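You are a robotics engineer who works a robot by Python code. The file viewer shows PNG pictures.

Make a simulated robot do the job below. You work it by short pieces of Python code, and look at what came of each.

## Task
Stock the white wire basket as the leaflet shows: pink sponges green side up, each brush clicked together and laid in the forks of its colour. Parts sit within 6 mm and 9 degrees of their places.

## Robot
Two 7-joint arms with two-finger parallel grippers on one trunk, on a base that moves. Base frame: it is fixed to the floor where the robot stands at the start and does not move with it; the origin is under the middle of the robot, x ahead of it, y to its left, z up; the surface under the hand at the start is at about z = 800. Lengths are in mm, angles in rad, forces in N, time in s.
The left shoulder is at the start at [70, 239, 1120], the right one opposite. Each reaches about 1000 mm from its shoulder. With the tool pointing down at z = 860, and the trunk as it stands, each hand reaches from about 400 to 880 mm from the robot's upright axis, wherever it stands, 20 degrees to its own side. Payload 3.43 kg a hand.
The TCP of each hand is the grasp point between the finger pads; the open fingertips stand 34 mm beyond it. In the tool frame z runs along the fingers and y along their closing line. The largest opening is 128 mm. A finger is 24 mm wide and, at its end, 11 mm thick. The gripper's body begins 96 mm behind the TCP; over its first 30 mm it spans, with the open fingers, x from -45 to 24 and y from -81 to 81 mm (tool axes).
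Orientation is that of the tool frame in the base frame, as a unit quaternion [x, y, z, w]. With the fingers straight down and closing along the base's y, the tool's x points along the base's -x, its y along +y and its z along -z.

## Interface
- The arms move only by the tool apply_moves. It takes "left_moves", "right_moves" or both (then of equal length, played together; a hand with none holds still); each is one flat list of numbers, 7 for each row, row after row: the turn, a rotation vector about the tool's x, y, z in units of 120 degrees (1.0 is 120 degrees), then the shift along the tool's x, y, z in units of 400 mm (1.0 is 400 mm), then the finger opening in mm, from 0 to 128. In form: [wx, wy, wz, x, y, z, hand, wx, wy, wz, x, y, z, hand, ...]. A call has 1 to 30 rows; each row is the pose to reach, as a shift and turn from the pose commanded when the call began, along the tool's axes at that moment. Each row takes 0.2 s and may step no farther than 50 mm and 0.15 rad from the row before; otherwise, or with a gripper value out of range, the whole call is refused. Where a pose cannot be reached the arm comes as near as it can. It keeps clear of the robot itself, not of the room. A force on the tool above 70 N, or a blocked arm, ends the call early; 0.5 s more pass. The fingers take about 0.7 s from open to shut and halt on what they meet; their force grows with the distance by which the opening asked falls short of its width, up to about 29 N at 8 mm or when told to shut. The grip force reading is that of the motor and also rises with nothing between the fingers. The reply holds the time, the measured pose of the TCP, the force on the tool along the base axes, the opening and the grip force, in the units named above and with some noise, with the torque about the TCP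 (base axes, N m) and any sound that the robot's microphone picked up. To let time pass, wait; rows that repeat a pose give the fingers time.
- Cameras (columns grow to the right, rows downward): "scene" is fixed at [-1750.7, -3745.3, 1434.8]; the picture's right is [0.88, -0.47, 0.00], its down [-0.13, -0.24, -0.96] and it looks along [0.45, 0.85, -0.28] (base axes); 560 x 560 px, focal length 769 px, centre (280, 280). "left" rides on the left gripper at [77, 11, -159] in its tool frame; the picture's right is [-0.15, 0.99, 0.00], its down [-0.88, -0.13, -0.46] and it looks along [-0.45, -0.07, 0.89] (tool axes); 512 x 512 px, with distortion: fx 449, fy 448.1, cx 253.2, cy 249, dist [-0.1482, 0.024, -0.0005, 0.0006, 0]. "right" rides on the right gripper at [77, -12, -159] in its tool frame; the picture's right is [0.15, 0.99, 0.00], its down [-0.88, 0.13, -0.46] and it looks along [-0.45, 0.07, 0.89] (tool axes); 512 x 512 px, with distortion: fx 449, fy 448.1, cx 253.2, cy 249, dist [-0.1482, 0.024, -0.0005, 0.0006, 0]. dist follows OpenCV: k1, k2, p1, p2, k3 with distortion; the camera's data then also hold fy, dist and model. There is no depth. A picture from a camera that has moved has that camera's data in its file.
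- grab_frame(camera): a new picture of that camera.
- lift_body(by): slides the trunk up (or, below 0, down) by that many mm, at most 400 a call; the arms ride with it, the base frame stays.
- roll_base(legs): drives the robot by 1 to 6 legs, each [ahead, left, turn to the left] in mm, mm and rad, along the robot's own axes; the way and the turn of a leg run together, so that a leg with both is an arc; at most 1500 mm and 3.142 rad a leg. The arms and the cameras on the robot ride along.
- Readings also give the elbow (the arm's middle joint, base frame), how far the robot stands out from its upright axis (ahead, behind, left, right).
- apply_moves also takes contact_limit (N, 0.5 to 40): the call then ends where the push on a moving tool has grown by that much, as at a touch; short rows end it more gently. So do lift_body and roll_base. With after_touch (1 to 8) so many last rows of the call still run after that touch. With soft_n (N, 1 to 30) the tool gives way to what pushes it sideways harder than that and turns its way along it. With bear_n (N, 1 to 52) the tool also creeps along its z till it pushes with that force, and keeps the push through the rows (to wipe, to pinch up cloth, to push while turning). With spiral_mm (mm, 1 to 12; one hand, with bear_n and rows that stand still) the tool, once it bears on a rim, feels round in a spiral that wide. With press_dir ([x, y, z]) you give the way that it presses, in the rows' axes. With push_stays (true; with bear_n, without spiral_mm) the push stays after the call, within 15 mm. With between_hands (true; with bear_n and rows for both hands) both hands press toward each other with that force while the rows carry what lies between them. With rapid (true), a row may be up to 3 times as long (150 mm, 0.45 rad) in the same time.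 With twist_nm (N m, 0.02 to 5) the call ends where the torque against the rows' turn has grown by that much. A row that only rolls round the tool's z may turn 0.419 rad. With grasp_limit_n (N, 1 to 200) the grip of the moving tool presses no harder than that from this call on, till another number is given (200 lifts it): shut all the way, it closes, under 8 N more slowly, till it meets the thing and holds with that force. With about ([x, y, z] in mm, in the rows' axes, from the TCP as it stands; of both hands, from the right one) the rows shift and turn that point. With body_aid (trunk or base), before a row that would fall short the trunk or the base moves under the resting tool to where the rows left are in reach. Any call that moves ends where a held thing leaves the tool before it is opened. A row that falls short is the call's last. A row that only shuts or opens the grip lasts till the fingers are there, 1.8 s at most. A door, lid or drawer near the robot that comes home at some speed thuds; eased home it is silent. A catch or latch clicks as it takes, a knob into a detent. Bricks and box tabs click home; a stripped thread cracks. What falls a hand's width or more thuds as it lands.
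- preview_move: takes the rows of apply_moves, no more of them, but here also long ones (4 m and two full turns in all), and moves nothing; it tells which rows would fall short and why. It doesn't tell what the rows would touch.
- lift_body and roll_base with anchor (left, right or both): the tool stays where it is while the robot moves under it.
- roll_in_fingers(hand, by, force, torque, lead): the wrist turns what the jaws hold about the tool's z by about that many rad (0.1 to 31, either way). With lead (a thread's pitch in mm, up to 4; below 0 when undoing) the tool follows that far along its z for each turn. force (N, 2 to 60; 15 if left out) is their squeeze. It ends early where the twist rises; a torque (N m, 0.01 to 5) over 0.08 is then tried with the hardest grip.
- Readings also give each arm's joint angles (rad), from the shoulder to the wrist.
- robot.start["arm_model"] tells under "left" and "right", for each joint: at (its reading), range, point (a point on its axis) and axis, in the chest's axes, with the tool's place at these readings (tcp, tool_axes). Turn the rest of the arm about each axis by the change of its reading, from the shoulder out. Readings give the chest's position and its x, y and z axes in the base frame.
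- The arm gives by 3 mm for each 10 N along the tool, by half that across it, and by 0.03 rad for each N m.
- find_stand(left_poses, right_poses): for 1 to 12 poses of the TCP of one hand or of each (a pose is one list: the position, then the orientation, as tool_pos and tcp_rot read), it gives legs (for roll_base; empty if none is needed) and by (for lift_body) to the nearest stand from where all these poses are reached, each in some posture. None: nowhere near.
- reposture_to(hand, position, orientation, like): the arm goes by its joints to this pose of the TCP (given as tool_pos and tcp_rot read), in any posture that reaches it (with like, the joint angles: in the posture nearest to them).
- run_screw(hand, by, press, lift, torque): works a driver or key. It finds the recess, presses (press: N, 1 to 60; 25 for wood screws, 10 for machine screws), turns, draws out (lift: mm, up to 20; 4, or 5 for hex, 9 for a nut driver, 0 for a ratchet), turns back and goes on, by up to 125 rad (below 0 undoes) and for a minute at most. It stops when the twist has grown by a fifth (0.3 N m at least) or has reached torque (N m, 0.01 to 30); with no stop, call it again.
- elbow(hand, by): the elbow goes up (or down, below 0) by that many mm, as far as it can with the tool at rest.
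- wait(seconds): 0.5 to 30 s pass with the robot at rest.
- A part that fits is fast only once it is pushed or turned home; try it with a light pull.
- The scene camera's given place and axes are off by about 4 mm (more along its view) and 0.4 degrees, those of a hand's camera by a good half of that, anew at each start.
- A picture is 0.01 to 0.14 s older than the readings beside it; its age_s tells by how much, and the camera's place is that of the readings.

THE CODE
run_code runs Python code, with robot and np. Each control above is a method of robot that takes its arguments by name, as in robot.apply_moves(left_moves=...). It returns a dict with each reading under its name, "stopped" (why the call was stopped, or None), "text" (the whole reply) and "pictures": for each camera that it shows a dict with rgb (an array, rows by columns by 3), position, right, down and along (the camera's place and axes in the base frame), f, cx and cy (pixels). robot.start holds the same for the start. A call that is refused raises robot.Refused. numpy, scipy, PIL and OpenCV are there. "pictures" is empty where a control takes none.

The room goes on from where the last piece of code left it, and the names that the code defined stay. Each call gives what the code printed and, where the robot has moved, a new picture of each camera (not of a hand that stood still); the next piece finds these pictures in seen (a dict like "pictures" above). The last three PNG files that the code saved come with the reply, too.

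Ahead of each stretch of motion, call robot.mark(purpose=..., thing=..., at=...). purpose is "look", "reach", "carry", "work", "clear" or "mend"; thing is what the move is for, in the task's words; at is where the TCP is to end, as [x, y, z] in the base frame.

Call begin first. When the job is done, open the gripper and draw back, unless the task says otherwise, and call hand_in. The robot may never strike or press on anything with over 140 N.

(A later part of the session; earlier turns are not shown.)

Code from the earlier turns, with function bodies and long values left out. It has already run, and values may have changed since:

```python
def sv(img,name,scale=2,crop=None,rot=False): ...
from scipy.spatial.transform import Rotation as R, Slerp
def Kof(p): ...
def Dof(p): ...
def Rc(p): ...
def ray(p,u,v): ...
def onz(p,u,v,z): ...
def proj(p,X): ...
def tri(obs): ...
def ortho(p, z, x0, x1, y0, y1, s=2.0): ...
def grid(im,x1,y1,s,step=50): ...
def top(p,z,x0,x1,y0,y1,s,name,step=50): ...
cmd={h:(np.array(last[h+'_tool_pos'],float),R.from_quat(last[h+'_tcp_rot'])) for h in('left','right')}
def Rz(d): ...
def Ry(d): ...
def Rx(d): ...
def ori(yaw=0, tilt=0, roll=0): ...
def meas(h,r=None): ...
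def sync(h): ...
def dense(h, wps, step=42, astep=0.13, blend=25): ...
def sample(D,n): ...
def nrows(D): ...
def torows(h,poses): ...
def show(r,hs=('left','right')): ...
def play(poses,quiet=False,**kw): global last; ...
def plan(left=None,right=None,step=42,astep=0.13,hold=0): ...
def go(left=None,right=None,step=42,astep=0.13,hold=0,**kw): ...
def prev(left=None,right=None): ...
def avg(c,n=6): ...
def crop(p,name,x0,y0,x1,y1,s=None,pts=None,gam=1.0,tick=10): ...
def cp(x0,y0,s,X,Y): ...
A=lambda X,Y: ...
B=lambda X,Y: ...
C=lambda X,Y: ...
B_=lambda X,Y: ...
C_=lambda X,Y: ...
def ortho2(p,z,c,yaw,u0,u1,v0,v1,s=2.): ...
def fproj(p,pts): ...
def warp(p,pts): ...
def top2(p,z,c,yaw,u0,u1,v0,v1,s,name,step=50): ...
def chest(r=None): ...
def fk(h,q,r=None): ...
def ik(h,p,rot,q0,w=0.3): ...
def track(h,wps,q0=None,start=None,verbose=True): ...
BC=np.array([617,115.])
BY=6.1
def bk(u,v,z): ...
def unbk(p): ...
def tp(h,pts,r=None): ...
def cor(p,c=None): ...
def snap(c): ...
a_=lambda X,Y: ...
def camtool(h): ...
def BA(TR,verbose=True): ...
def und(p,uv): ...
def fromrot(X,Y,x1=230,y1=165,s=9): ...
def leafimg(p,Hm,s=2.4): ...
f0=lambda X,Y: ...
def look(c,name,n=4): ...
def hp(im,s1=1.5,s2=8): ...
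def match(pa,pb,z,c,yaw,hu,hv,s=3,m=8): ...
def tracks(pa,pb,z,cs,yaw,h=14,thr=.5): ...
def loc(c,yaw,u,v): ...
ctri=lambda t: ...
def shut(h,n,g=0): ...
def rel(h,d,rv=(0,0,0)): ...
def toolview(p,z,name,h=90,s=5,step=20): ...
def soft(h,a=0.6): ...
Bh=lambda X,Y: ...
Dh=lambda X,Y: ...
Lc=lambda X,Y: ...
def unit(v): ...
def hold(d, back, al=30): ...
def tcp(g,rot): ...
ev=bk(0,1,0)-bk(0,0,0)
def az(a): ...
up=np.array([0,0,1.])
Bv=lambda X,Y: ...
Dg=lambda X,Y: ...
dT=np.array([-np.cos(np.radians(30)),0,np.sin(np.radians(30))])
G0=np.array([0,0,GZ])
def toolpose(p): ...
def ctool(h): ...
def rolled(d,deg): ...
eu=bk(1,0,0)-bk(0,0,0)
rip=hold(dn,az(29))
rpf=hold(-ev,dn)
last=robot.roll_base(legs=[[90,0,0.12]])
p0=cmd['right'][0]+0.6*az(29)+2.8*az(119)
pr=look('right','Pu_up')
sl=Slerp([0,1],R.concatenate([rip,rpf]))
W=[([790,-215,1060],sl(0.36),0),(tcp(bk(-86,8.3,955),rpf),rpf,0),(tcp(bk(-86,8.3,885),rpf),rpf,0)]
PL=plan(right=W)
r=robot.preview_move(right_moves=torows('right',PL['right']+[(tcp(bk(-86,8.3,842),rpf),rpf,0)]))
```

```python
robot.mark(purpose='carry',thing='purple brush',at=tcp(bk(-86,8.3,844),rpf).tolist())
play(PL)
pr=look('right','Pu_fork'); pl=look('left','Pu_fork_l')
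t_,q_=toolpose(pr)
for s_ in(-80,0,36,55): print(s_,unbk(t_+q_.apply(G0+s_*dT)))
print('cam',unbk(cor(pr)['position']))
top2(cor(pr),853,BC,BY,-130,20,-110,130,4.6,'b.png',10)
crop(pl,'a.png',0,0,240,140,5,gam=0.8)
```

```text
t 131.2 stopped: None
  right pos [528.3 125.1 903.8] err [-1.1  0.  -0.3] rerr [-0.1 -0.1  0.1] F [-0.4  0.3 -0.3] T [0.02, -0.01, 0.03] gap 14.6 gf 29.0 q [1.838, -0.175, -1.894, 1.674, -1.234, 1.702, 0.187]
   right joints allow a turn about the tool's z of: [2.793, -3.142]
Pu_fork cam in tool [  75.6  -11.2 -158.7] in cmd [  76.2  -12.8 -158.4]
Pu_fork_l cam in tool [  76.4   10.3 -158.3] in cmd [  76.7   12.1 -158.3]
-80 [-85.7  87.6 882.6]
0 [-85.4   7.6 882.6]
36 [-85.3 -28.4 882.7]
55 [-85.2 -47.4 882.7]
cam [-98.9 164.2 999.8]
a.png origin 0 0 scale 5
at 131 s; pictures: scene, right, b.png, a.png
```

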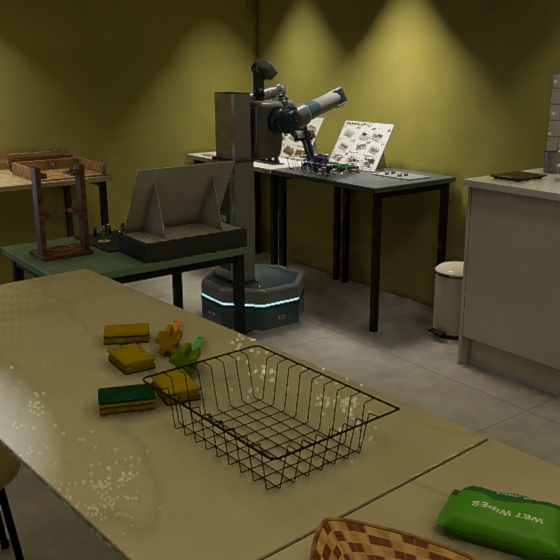

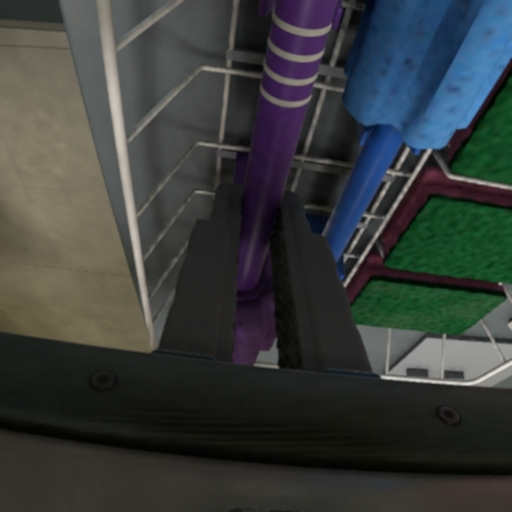

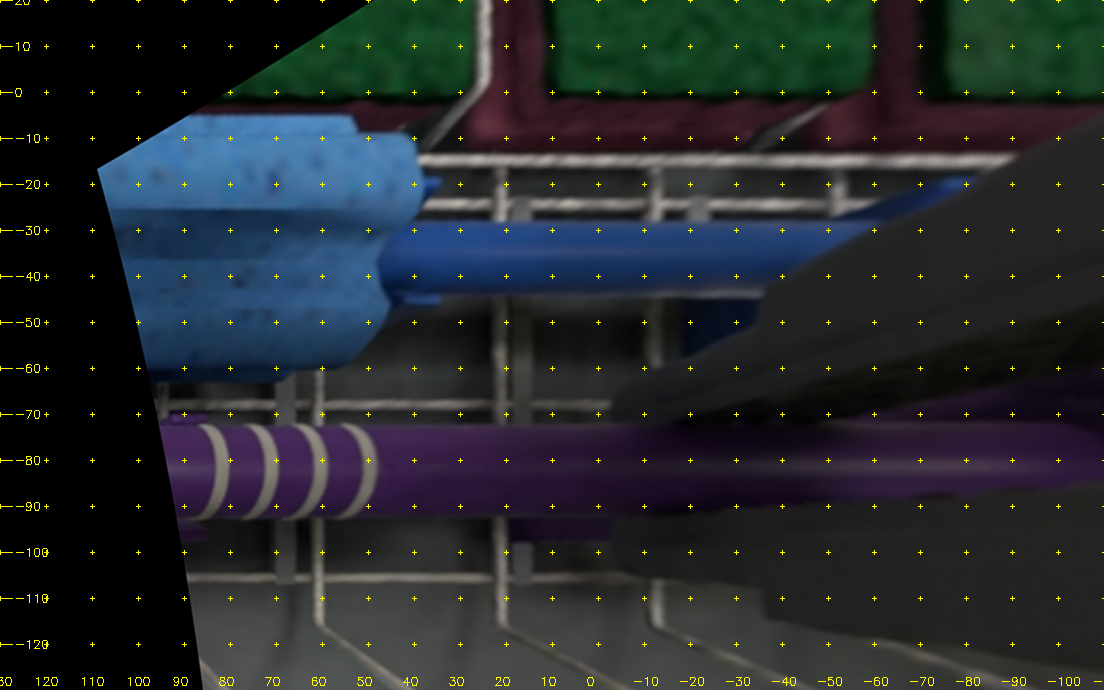

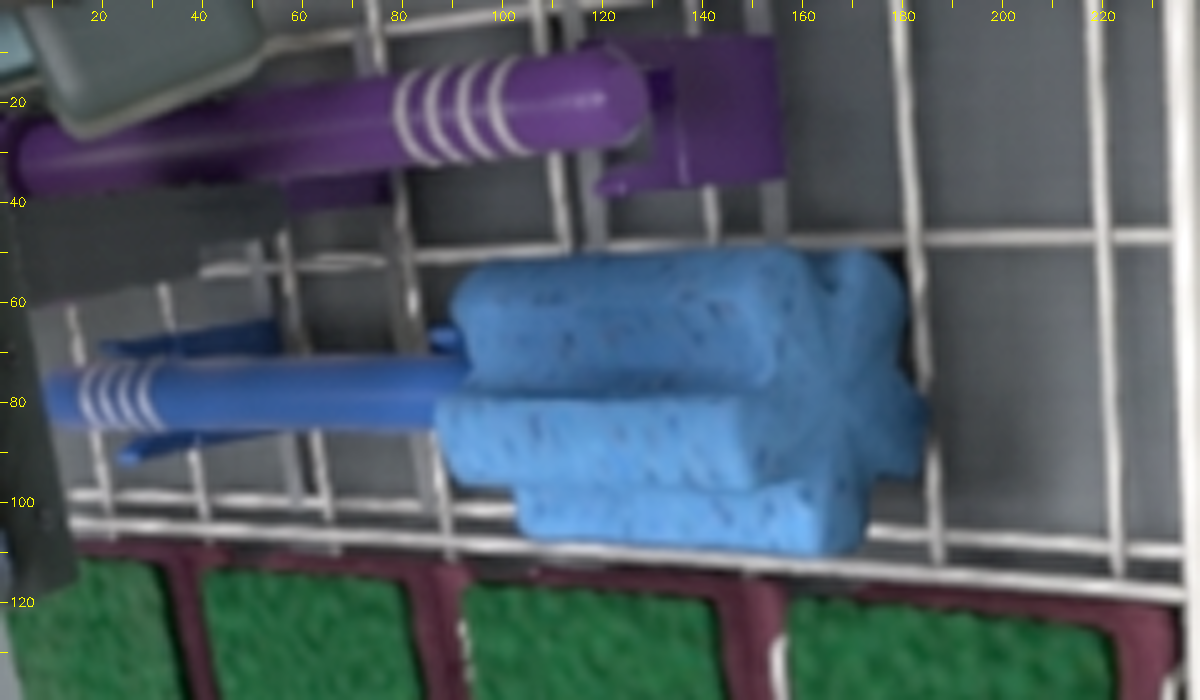

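```python
p1=cmd['right'][0]+1.9*eu+0.8*ev
r=go(right=[(p1-[0,0,15],rpf,0),(p1-[0,0,44],rpf,0)],step=14,contact_limit=2.5)
pr=look('right','Pu_set'); pl=look('left','Pu_set_l')
t_,q_=toolpose(pr)
for s_ in(-80,0,36,55): print(s_,unbk(t_+q_.apply(G0+s_*dT)))
top2(cor(pr),853,BC,BY,-130,20,-110,130,4.6,'b.png',10)
crop(pl,'a.png',0,0,240,140,5,gam=0.8)
```

```text
t 133.7 stopped: stopped in row 5 (right hand): the force on the tool changed by as much as was asked; the commanded pose now lies on the row's line, as far along as the tool got
  right pos [531.1 126.1 863.8] err [-0.1  0.1  3.7] rerr [-0.1 -0.1  0.1] F [ 0.3 -0.9 -0.2] T [-0.01, -0.03, -0.02] gap 14.6 gf 29.2 q [1.777, -0.188, -1.943, 1.653, -1.288, 1.665, 0.192]
   right joints allow a turn about the tool's z of: [2.967, -3.142] | stopped in row 5 (right hand): the force on the tool changed by as much as was asked; the commanded pose now lies on the row's line, as far along as the tool got
Pu_set cam in tool [  75.   -11.  -160.3] in cmd [  75.   -11.  -160.3]
Pu_set_l cam in tool [  76.7   10.2 -158.2] in cmd [  76.2   12.4 -158.1]
-80 [-82.7  88.4 844.4]
0 [-82.5   8.4 844.6]
36 [-82.5 -27.6 844.7]
55 [-82.4 -46.6 844.7]
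a.png origin 0 0 scale 5
at 134 s; pictures: scene, right, b.png, a.png
```

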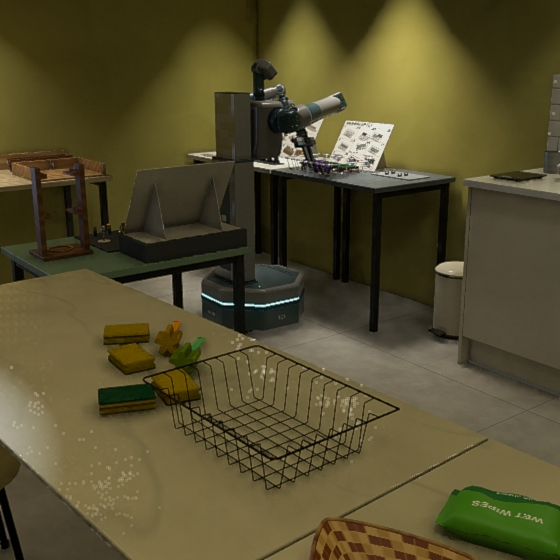

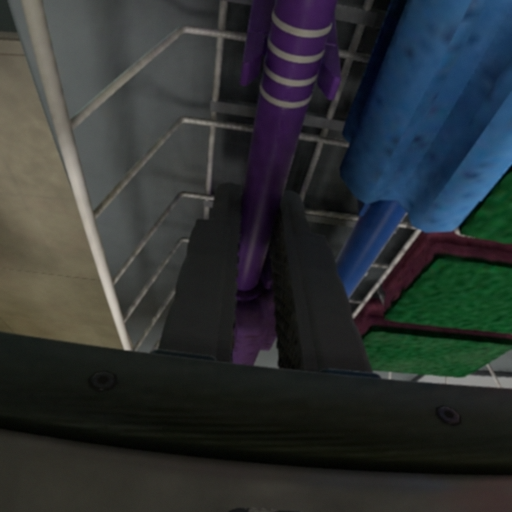

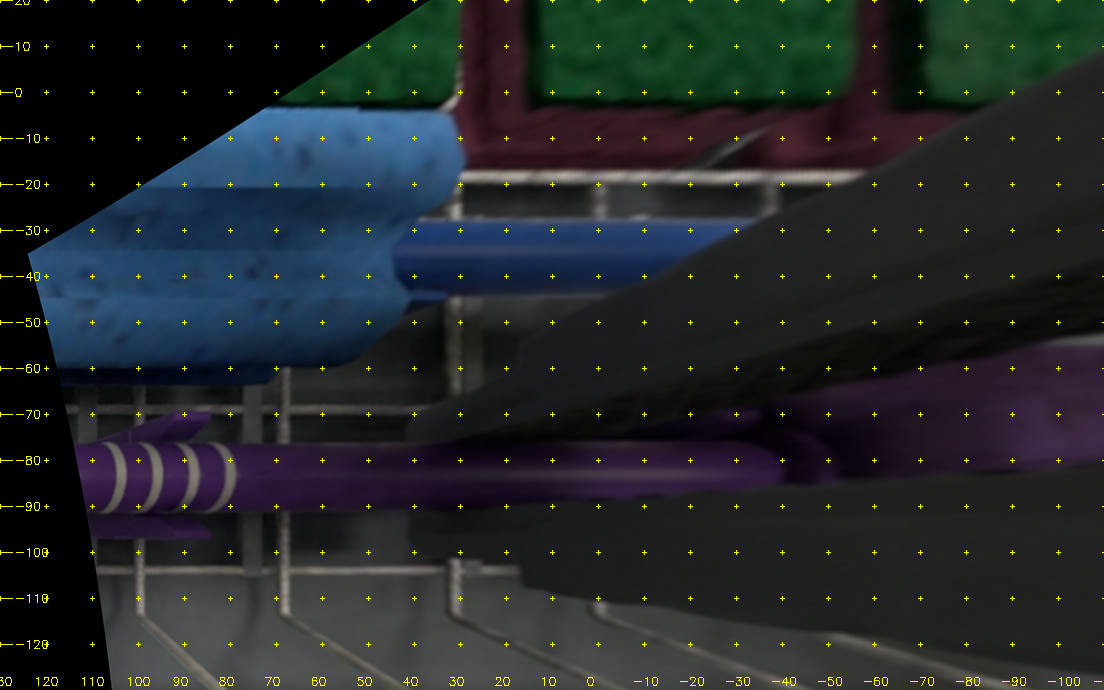

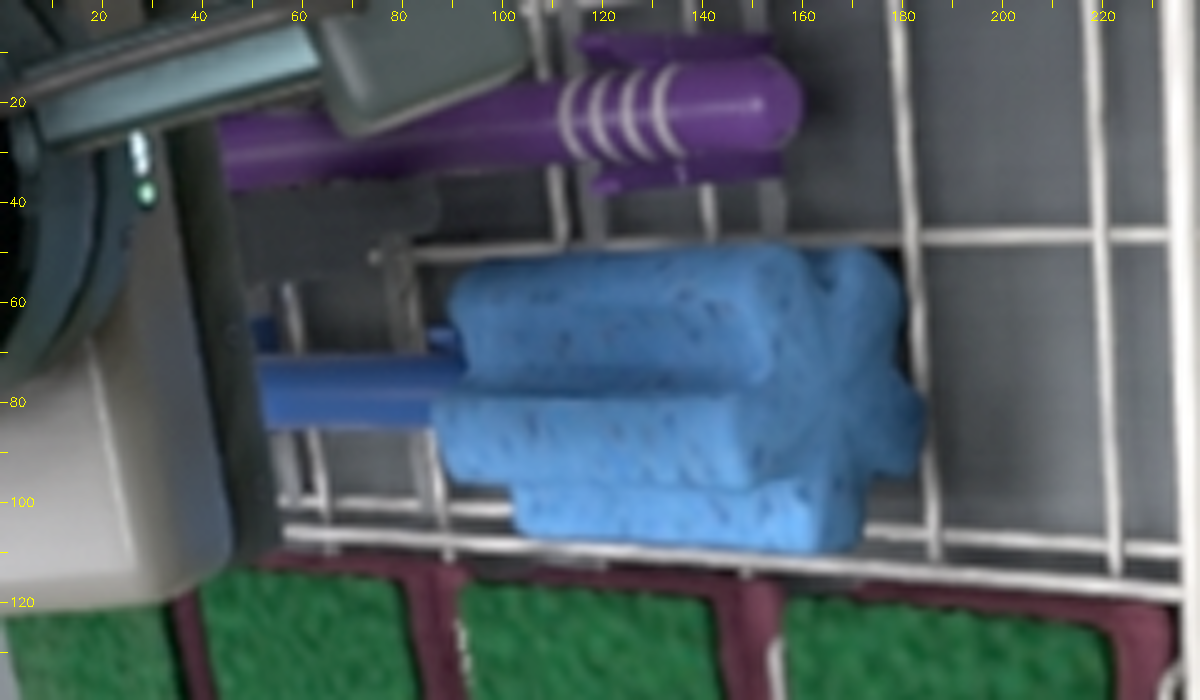

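```python
cmd['right']=(cmd['right'][0],rpf)
robot.mark(purpose='clear',thing='purple brush',at=[570,100,1105])
play({'right':[(*cmd['right'],28)]},quiet=True)
go(right=[(cmd['right'][0]+75*up,rpf,28),([570,100,1105],ori(0),128)])
pr=look('right','final',8); pl=look('left','final_l')
top2(cor(pr),842,BC,BY,-160,180,-240,240,2.4,'a.png',20)
top2(cor(pr),844,BC,BY,-130,10,-140,150,4,'b.png',10)
sv(snap('scene')['rgb'],'s.png',5,(250,100,460,220))
```

```text
t 138.5 stopped: None
  right pos [ 569.5   99.2 1104.1] err [-0.5 -0.8 -0.9] rerr [-0.1 -0.   0.1] F [-0.2 -0.2  0.4] T [-0.04, 0.0, 0.0] gap 127.7 gf 0.0 q [1.925, 0.213, -1.414, 1.768, -1.185, 1.721, -1.41]
   right joints allow a turn about the tool's z of: [5.236, -1.571]
final cam in tool [  75.1  -10.2 -161.6] in cmd [  75.6  -10.8 -160.7]
final_l cam in tool [  76.6   10.5 -158.2] in cmd [  76.3   12.1 -158.1]
at 139 s; pictures: scene, right, a.png, b.png, s.png
```

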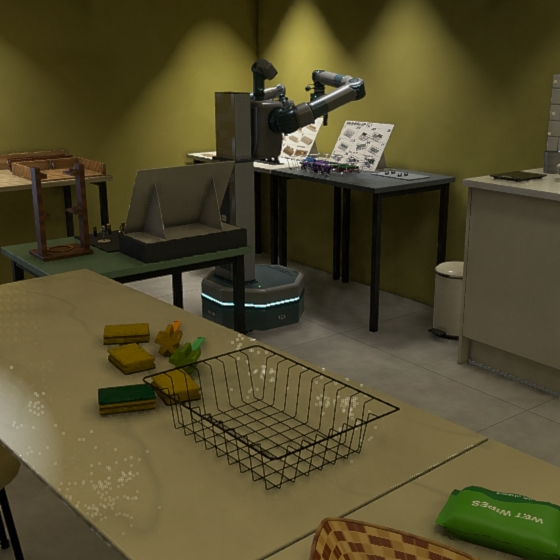

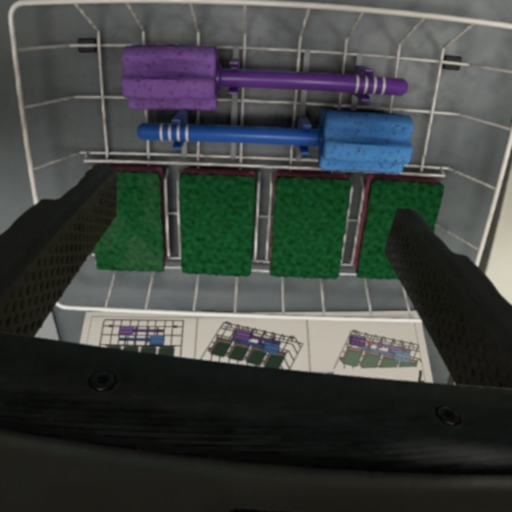

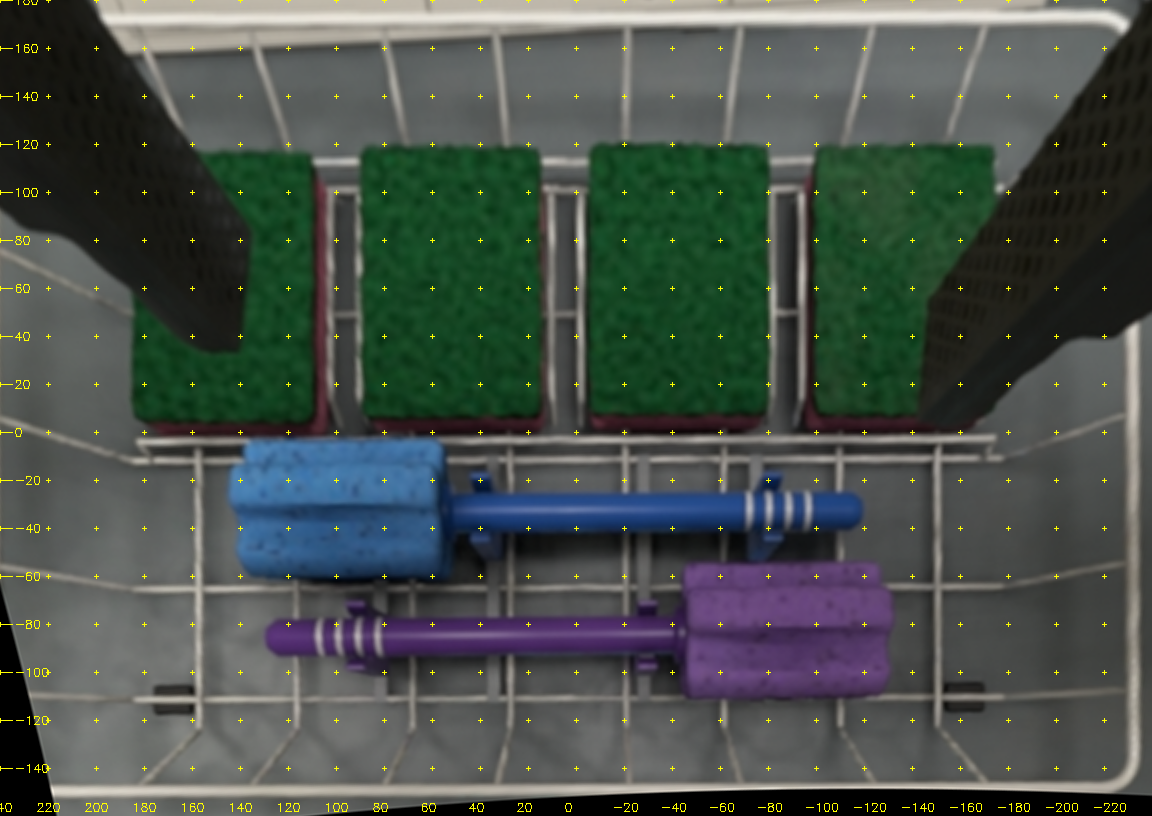

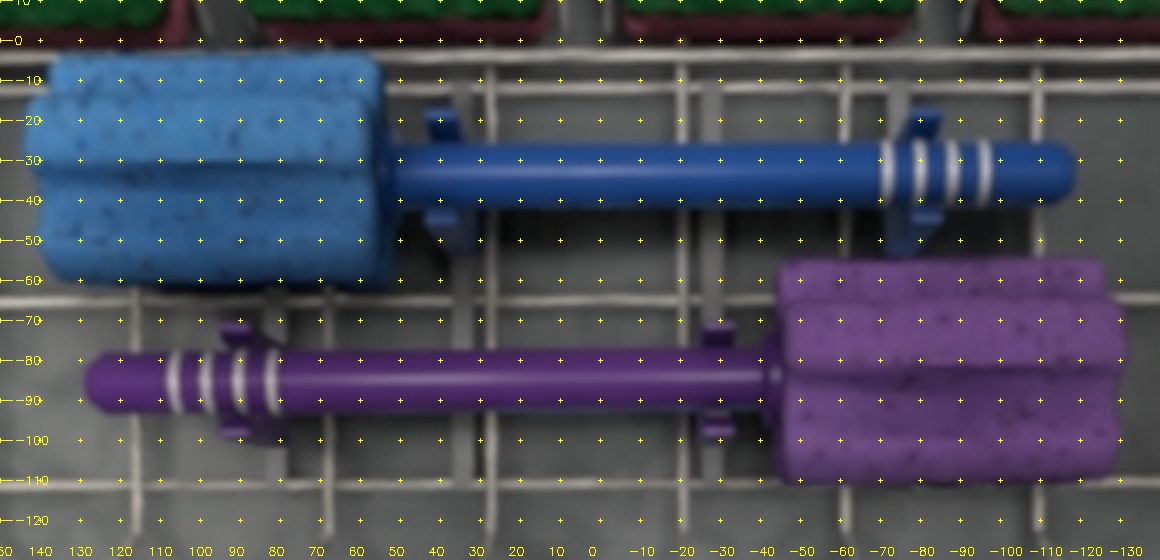

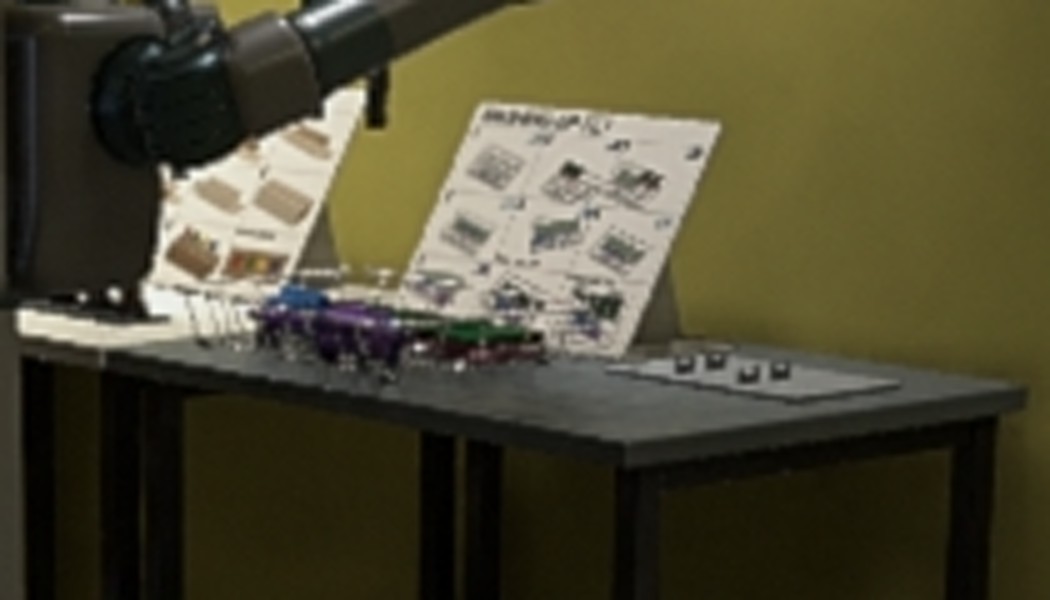

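Request:
hand_in()

```text
Handed in.
```

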